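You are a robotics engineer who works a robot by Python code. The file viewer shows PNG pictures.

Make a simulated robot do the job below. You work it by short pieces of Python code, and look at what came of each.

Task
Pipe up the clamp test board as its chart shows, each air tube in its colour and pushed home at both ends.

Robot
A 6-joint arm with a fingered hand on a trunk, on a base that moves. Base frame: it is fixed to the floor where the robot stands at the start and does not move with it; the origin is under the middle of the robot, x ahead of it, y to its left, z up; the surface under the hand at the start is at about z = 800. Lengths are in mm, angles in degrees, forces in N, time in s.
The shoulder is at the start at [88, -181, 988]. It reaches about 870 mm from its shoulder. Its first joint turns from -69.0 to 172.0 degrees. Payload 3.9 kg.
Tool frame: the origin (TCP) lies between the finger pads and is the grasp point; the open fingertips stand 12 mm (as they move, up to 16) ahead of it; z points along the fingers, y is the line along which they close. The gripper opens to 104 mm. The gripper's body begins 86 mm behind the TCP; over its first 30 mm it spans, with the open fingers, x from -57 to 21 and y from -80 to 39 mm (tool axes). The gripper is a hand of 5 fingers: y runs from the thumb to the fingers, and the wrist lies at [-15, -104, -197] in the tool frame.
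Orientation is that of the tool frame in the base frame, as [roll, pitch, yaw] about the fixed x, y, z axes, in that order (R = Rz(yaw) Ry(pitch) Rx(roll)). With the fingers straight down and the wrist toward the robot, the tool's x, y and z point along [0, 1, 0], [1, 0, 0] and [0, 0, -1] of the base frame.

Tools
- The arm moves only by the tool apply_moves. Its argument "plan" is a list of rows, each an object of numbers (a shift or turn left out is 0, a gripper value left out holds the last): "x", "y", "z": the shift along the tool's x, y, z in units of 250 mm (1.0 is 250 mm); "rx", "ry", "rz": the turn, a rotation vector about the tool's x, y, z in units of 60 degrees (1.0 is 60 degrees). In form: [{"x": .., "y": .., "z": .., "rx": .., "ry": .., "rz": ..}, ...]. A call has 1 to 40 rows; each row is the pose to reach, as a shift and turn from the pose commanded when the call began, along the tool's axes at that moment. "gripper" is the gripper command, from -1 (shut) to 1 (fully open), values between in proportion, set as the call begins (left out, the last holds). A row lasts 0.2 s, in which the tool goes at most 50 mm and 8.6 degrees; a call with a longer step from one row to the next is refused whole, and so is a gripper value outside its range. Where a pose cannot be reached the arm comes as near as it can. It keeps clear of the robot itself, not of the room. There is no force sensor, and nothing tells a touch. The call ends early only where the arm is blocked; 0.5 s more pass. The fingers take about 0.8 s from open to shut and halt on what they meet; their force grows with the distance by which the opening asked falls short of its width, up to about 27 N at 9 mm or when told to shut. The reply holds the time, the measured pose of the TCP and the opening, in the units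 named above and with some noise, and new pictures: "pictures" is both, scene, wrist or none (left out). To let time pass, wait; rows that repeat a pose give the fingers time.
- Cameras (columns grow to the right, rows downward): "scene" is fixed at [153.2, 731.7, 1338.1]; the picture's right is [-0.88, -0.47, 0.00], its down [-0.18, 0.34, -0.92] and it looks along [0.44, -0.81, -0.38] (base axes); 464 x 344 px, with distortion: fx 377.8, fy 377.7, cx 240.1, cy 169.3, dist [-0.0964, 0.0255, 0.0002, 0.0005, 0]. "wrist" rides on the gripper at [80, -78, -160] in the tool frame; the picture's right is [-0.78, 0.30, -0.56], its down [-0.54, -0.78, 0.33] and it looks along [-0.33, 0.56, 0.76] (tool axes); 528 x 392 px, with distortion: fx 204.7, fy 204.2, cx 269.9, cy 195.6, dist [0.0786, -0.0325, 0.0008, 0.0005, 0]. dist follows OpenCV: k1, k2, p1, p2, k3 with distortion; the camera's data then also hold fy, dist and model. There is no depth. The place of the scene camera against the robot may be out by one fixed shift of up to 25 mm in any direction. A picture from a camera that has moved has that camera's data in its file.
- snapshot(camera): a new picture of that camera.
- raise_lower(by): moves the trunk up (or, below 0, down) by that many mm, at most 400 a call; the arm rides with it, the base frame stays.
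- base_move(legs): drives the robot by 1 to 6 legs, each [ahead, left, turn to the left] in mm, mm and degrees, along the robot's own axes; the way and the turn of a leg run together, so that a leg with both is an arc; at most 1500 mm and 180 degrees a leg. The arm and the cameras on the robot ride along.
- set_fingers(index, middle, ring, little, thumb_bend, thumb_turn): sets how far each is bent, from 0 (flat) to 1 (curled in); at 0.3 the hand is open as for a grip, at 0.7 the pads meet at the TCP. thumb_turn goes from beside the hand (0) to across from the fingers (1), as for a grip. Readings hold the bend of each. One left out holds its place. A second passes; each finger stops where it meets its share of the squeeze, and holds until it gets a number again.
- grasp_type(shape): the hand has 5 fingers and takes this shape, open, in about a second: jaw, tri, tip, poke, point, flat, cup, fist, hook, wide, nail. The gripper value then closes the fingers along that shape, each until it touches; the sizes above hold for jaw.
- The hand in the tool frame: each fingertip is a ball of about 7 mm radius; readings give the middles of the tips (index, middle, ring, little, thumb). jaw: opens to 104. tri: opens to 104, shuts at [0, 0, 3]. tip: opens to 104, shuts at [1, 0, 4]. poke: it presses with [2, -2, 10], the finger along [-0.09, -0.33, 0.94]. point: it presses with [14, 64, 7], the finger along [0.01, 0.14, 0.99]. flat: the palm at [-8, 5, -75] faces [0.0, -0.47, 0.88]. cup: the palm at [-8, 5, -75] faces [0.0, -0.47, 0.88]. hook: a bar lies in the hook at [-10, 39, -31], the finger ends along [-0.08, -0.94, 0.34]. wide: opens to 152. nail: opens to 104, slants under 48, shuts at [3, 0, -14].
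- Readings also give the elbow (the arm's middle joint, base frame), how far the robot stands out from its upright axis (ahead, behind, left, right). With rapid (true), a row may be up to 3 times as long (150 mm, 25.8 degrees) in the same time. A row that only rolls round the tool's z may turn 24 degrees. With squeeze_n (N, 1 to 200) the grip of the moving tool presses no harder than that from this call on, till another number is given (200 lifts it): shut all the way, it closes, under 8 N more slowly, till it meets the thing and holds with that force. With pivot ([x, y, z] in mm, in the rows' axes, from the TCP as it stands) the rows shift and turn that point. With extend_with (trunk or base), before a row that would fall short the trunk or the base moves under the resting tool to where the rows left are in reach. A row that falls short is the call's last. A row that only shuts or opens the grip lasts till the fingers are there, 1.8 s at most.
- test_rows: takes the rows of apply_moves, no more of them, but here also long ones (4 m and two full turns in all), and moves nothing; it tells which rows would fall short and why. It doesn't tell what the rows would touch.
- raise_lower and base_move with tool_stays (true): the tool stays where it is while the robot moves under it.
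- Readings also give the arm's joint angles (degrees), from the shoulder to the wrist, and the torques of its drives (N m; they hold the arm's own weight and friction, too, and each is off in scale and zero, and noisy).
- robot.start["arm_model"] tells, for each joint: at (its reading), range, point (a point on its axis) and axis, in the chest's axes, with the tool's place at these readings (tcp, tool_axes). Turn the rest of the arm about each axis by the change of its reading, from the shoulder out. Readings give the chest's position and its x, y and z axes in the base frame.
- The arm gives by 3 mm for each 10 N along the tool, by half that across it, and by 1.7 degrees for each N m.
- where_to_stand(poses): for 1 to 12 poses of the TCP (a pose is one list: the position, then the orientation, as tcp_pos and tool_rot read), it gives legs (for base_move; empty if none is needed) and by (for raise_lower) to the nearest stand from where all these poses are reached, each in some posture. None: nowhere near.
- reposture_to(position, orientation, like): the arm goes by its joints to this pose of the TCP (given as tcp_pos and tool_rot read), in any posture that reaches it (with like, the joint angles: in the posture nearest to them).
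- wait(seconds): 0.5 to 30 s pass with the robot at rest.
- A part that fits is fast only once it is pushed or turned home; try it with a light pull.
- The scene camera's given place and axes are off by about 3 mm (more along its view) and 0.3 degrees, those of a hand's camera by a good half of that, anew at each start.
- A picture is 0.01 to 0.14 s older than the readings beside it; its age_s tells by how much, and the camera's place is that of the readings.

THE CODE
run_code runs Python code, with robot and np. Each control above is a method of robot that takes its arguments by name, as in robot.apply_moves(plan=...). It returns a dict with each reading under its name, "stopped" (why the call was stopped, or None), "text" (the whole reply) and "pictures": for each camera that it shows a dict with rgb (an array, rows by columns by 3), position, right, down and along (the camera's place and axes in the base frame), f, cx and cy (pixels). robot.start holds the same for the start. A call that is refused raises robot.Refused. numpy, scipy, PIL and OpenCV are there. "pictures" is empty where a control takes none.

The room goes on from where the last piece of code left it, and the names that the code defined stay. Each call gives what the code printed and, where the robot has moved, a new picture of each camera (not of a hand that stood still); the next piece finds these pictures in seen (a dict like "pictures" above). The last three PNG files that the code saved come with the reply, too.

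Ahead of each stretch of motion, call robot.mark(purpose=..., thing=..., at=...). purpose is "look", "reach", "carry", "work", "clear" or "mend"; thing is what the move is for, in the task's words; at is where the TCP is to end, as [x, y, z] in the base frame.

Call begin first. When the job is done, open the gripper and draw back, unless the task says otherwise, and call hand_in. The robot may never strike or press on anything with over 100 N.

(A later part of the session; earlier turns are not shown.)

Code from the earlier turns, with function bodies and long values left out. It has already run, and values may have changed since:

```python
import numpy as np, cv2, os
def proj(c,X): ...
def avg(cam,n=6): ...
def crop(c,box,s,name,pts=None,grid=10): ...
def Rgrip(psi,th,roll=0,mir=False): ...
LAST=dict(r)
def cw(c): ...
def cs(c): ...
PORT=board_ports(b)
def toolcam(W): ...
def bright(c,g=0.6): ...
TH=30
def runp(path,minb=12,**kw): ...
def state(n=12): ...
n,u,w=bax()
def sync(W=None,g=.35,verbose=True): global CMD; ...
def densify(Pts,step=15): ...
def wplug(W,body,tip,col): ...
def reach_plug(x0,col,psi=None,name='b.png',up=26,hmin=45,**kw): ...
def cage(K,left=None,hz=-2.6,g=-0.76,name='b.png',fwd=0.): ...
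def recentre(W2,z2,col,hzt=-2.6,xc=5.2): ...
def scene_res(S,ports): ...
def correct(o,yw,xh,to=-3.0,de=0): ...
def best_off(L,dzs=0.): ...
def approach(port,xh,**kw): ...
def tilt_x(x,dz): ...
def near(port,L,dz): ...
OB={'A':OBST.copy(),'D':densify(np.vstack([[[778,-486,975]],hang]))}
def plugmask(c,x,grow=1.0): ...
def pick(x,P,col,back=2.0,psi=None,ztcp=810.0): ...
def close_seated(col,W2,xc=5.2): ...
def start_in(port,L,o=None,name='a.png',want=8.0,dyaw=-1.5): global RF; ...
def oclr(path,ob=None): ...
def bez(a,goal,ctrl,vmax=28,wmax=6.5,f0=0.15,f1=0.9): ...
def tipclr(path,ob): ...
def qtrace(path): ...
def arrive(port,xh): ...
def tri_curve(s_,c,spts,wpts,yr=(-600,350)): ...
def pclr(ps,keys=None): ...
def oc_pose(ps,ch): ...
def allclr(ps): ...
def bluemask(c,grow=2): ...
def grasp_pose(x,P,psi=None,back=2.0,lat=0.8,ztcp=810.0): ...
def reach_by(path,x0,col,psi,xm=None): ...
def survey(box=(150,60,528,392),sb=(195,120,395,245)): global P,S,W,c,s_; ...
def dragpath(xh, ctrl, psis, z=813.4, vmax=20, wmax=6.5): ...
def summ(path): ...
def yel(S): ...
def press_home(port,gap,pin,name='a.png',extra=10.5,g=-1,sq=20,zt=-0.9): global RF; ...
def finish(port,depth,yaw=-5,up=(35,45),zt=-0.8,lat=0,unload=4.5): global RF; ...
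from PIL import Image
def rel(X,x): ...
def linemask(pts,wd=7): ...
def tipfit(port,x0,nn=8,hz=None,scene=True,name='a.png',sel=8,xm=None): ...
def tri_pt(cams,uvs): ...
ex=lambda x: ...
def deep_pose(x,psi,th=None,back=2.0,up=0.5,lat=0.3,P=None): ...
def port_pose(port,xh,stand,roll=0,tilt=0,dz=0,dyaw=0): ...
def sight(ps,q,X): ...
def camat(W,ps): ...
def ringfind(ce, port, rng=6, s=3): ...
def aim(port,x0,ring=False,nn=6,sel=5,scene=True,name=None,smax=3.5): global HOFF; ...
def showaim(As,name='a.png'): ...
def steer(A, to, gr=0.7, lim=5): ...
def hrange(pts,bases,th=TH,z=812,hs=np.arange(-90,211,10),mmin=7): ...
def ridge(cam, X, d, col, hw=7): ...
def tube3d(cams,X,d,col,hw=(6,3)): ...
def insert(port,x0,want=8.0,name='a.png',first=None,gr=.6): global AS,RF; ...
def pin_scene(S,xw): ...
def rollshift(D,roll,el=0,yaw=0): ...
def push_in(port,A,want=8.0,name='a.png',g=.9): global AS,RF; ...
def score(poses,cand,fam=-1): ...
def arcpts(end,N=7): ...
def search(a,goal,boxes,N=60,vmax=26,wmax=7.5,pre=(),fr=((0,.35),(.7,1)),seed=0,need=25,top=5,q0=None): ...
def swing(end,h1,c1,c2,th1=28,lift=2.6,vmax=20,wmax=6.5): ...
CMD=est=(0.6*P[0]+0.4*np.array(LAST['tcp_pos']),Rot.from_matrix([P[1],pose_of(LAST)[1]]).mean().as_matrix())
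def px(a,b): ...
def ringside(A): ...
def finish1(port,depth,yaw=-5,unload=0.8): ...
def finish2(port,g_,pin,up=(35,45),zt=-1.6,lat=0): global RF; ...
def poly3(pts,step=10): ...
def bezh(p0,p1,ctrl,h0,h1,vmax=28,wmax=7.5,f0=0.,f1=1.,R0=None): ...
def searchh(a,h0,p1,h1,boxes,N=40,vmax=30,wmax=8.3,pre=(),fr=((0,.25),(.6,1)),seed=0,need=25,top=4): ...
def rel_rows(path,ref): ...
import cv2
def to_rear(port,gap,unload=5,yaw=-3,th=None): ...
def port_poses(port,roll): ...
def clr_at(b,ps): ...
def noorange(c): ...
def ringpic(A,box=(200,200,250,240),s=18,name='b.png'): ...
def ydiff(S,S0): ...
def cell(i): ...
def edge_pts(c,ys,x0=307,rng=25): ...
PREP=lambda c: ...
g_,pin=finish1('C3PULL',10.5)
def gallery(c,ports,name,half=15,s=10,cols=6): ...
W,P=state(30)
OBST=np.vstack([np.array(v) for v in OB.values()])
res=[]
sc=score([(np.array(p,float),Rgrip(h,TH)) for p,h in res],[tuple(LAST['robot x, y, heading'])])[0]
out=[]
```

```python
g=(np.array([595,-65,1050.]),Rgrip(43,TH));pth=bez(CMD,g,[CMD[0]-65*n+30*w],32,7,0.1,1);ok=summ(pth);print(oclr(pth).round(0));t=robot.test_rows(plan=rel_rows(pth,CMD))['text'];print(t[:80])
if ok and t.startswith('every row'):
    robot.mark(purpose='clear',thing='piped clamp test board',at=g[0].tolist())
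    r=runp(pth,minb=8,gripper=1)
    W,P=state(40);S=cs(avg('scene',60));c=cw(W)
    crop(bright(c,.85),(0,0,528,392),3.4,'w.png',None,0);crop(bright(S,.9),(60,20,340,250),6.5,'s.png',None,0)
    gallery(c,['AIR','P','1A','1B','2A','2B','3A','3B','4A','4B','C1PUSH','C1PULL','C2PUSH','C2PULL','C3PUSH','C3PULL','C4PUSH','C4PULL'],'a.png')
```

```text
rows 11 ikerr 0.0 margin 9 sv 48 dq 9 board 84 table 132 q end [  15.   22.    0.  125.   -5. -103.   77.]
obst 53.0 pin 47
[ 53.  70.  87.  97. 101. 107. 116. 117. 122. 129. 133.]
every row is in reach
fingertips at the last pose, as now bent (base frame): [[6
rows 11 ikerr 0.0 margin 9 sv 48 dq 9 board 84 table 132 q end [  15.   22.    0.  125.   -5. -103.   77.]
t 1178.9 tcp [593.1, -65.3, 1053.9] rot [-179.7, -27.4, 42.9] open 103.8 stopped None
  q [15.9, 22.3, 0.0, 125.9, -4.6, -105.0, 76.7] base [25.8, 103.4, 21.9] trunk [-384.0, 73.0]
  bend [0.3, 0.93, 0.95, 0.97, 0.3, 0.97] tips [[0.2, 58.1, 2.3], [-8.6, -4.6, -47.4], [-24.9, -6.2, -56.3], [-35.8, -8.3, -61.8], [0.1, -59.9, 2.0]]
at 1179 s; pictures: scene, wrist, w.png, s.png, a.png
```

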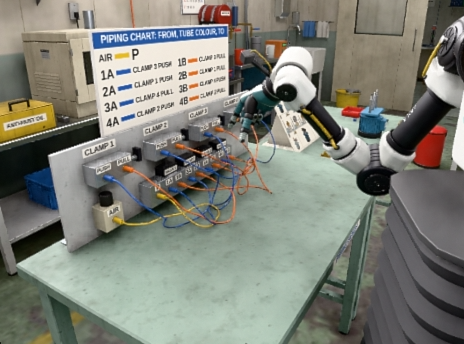

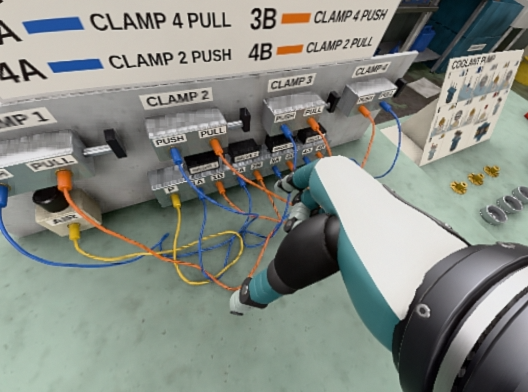

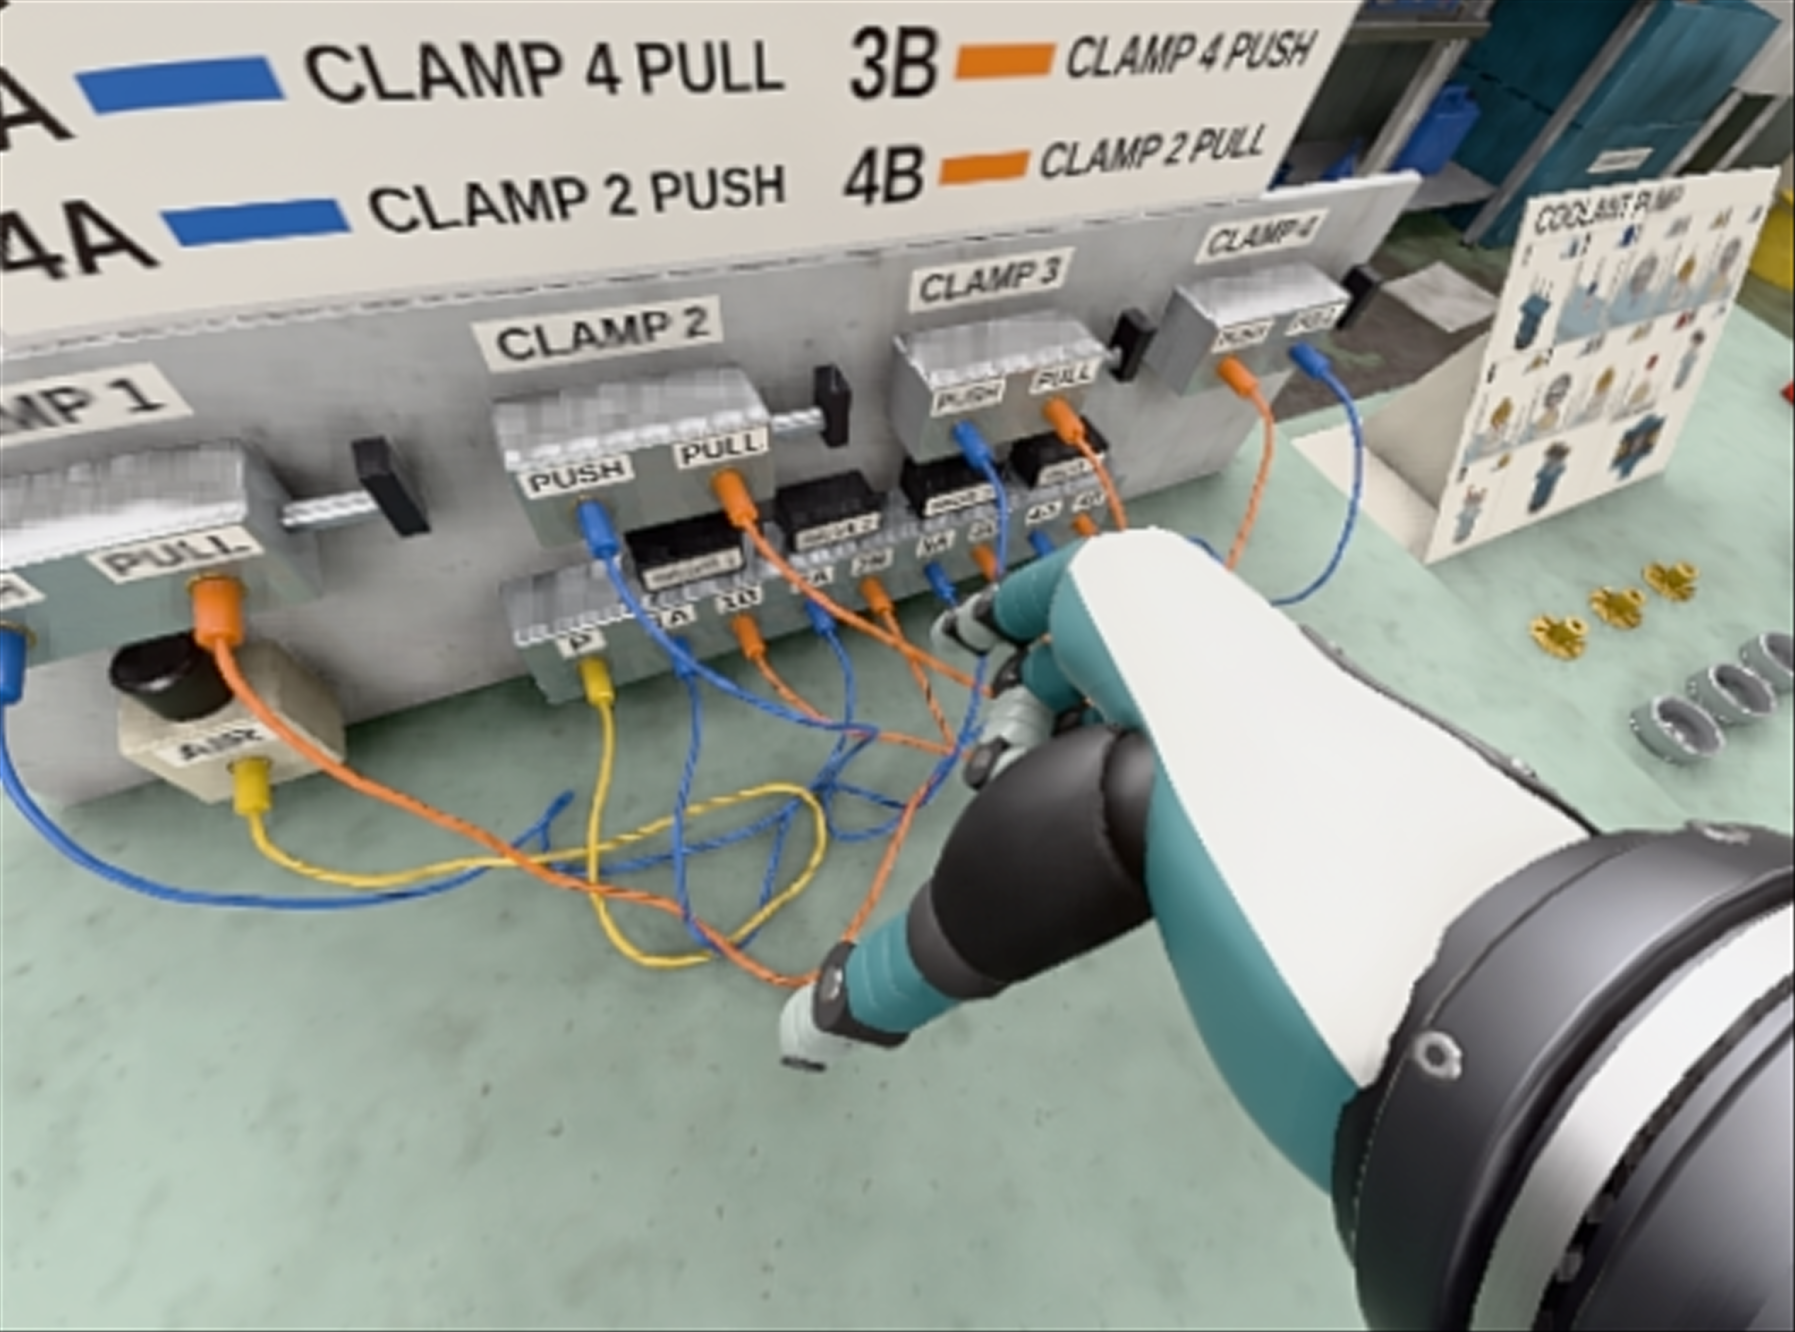

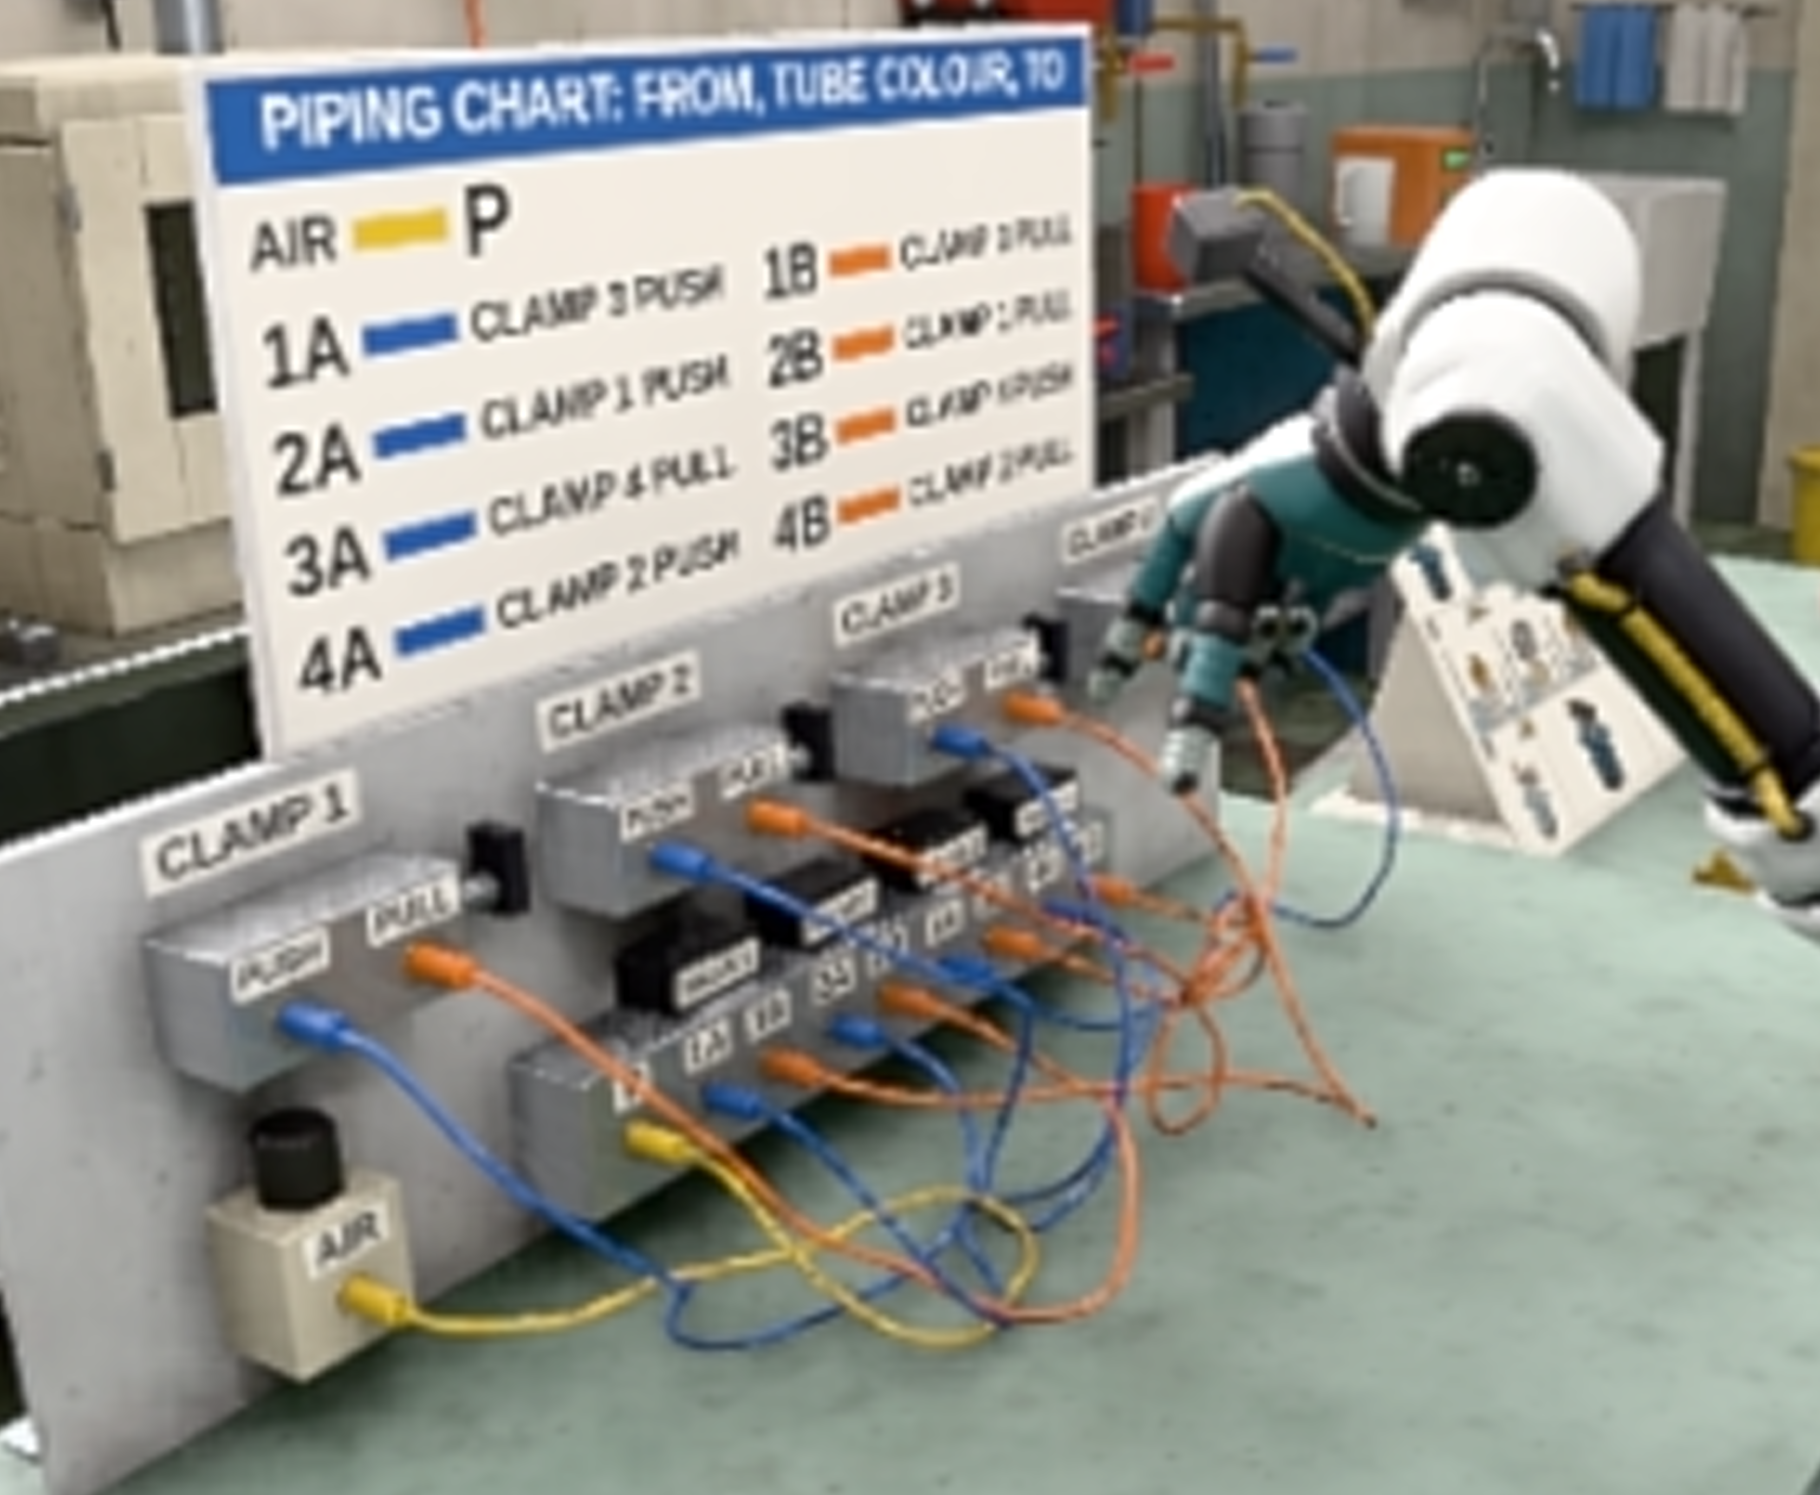

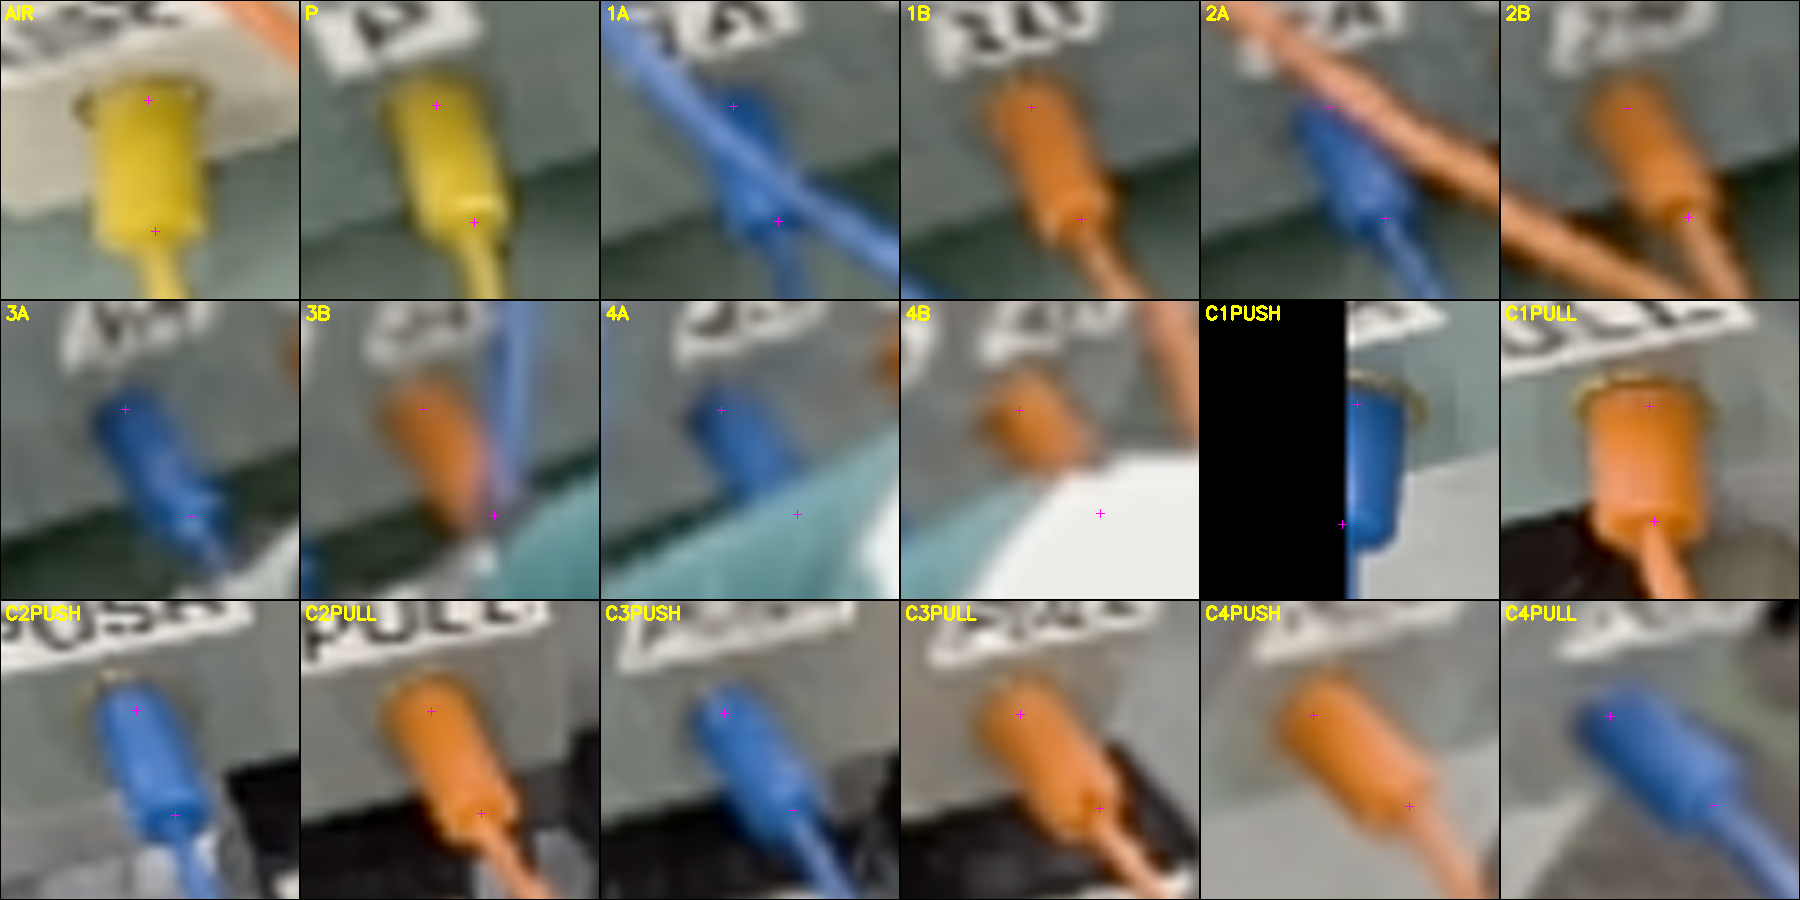

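```python
W,P=state(80);c=cw(W)
crop(bright(c,.8),(150,180,300,300),12,'w.png',None,10)
S=cs(avg('scene',100));crop(bright(S,.8),(185,165,250,232),24,'s.png',None,10)
```

```text
at 1179 s; pictures: w.png, s.png
```

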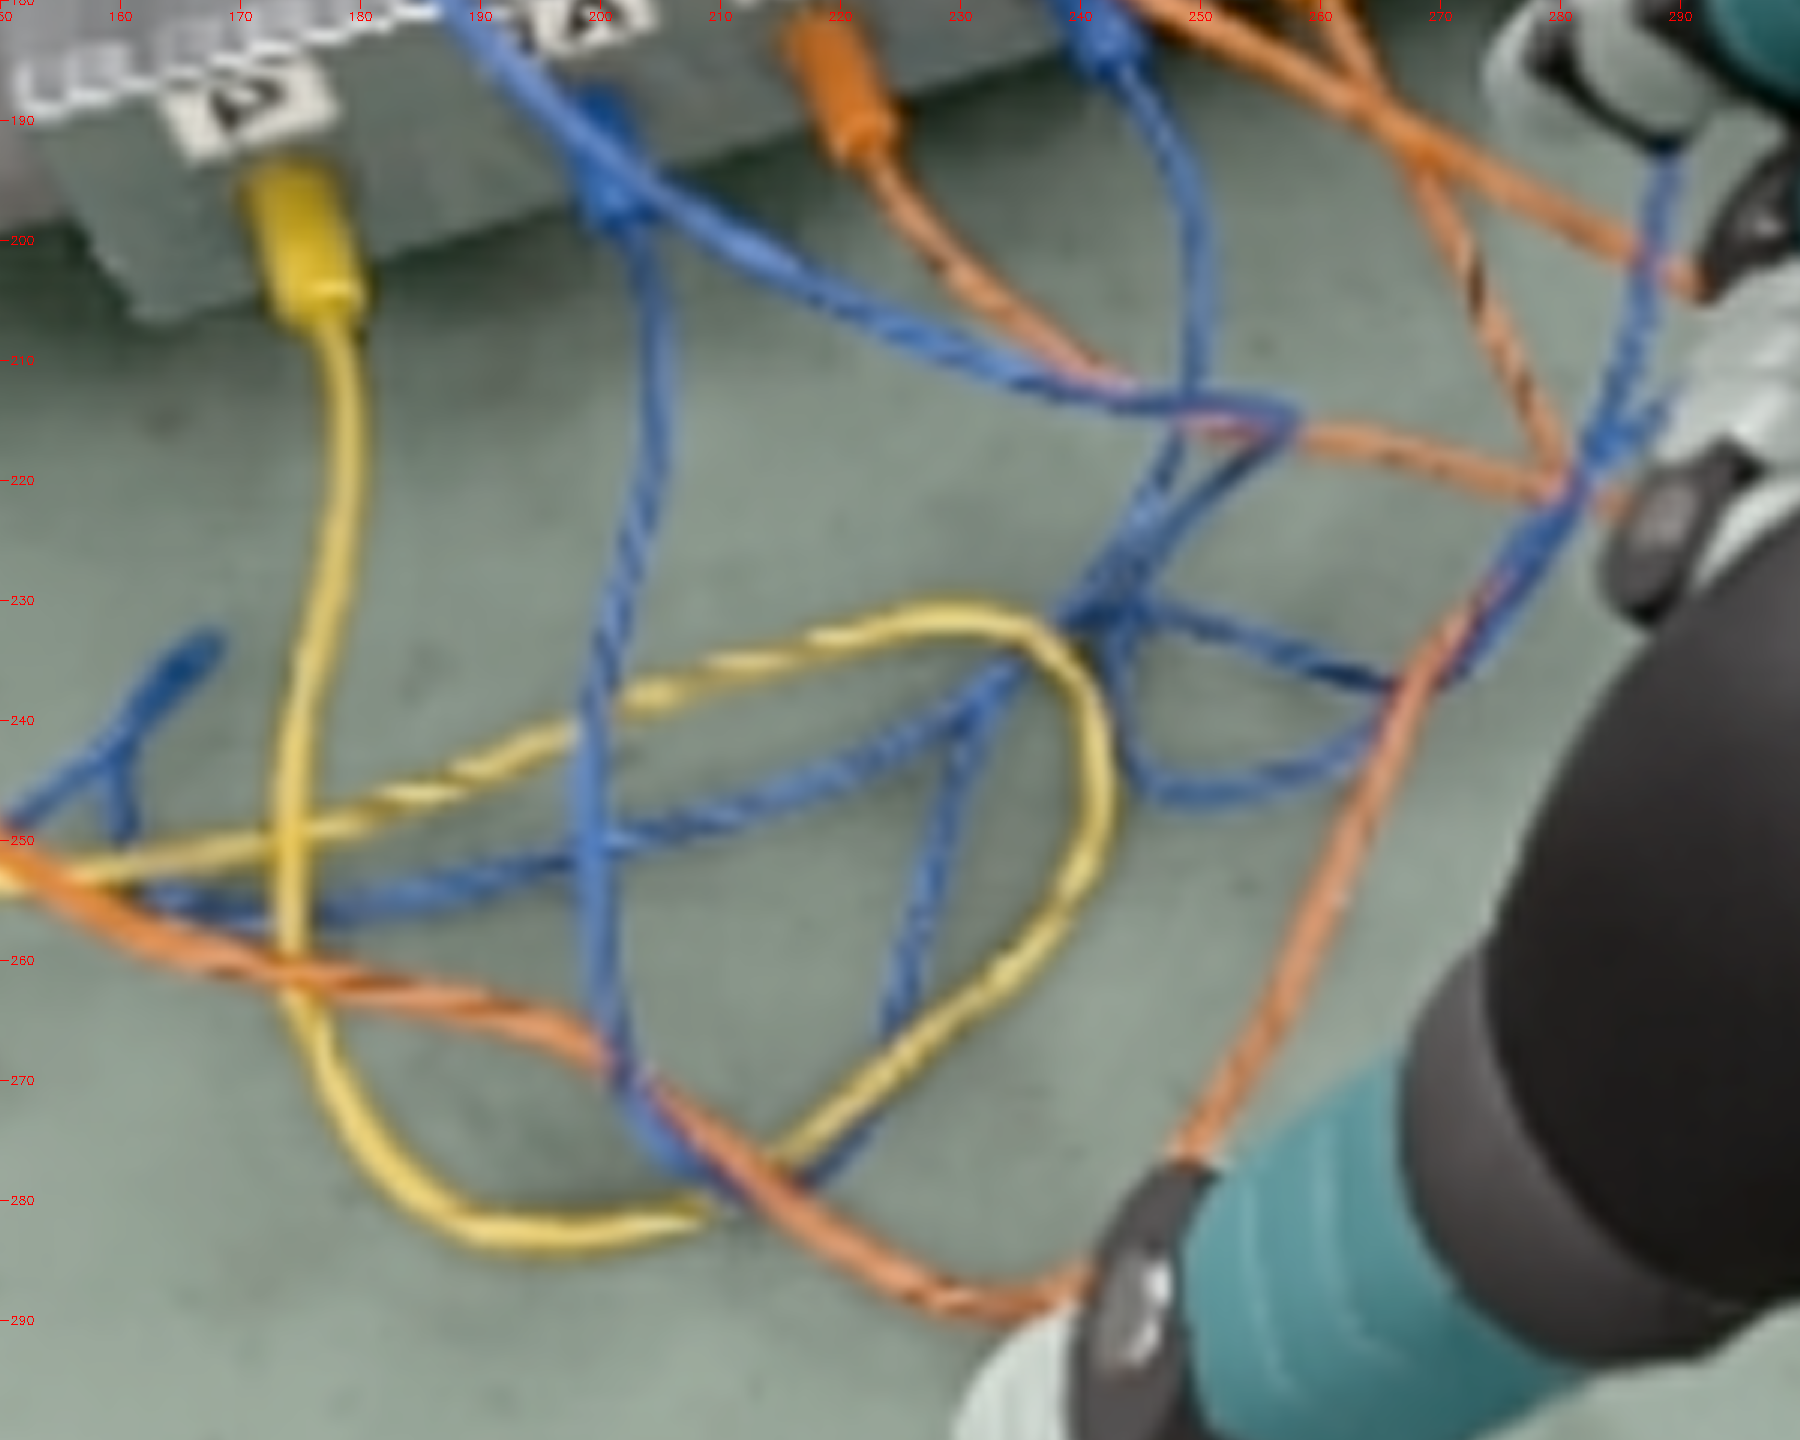

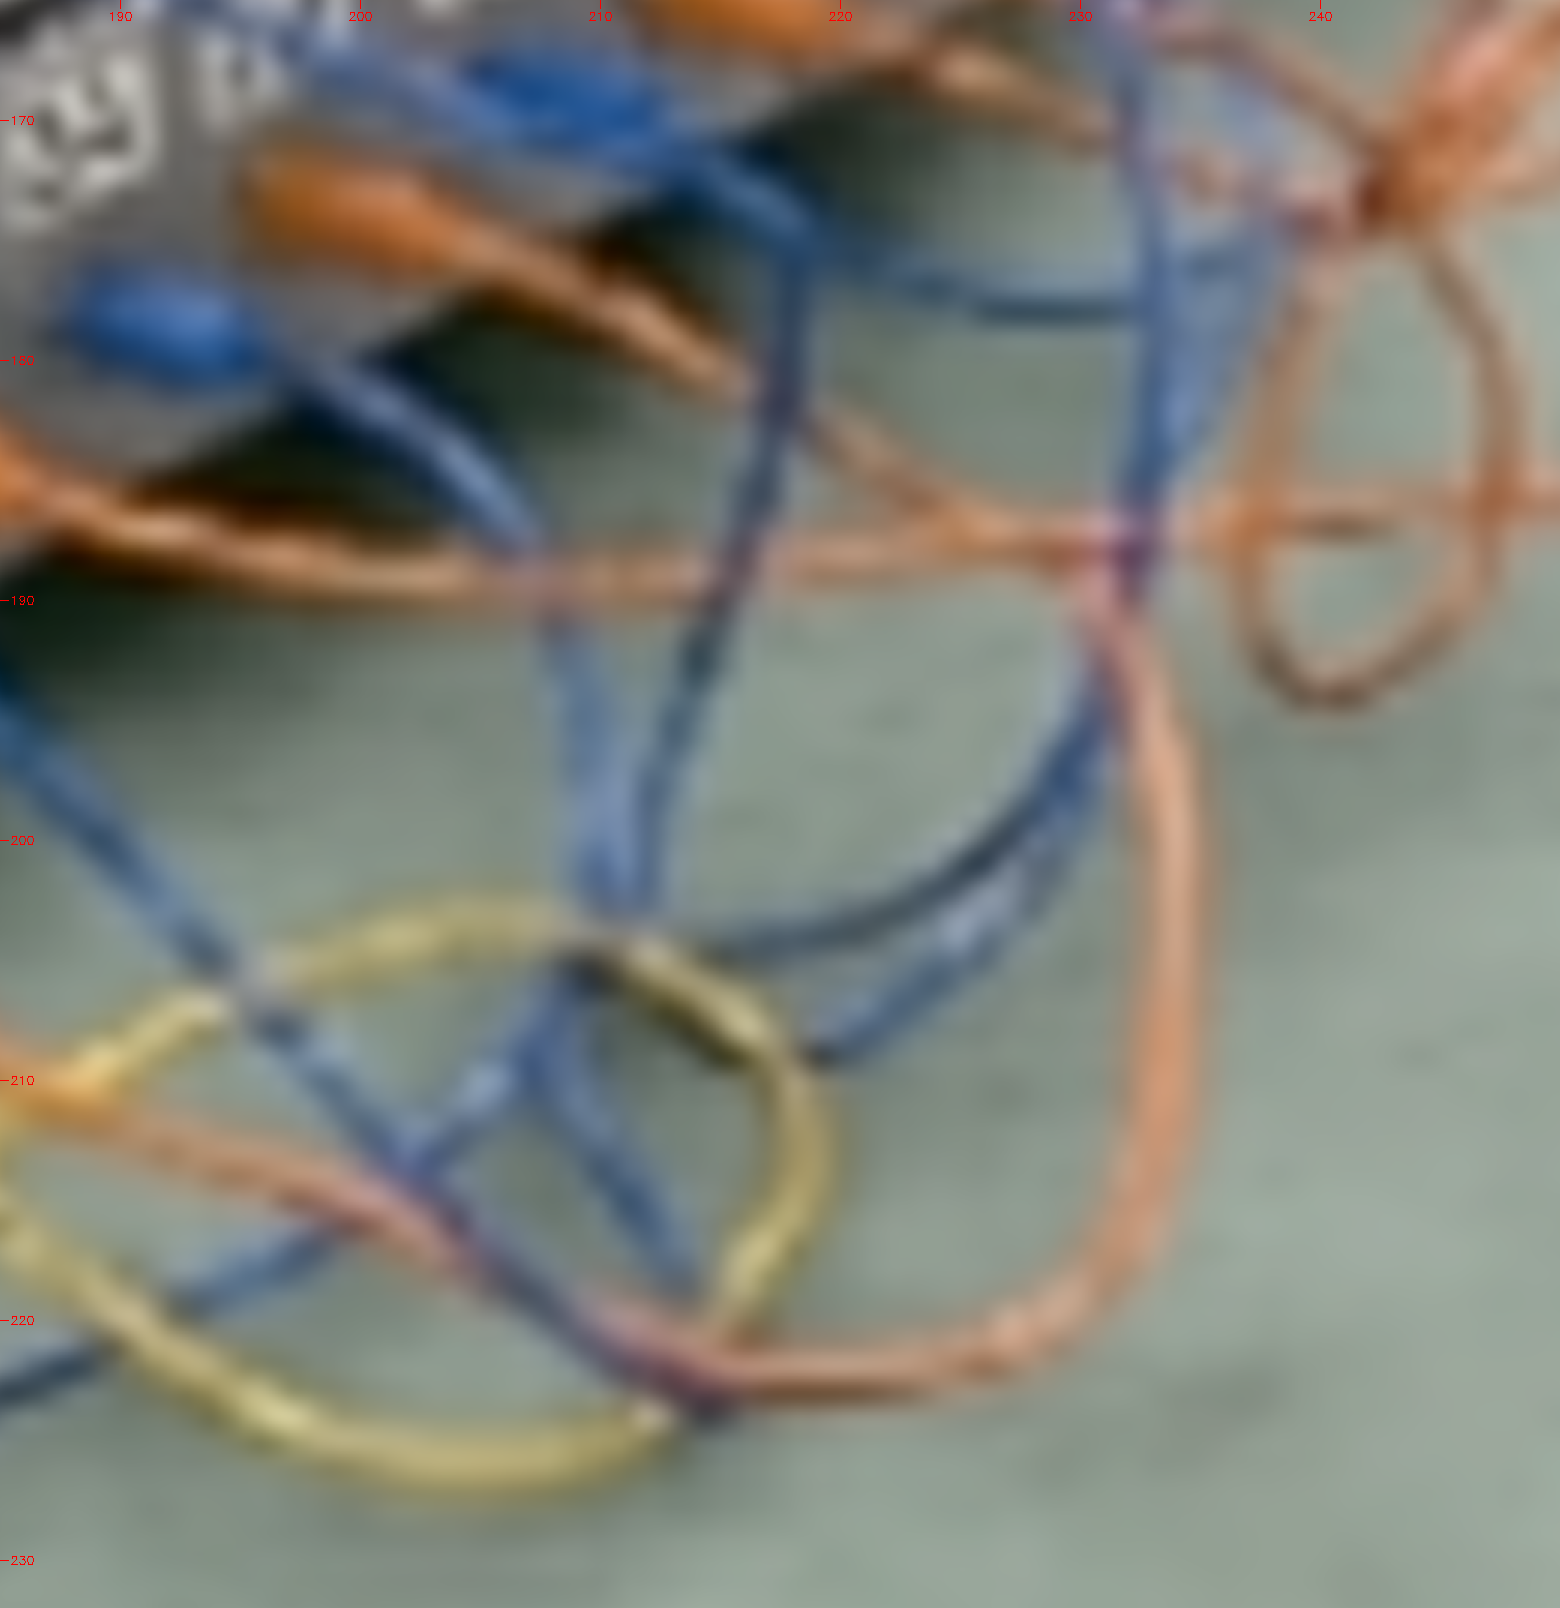

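Request:
hand_in()

```text
Handed in.
```

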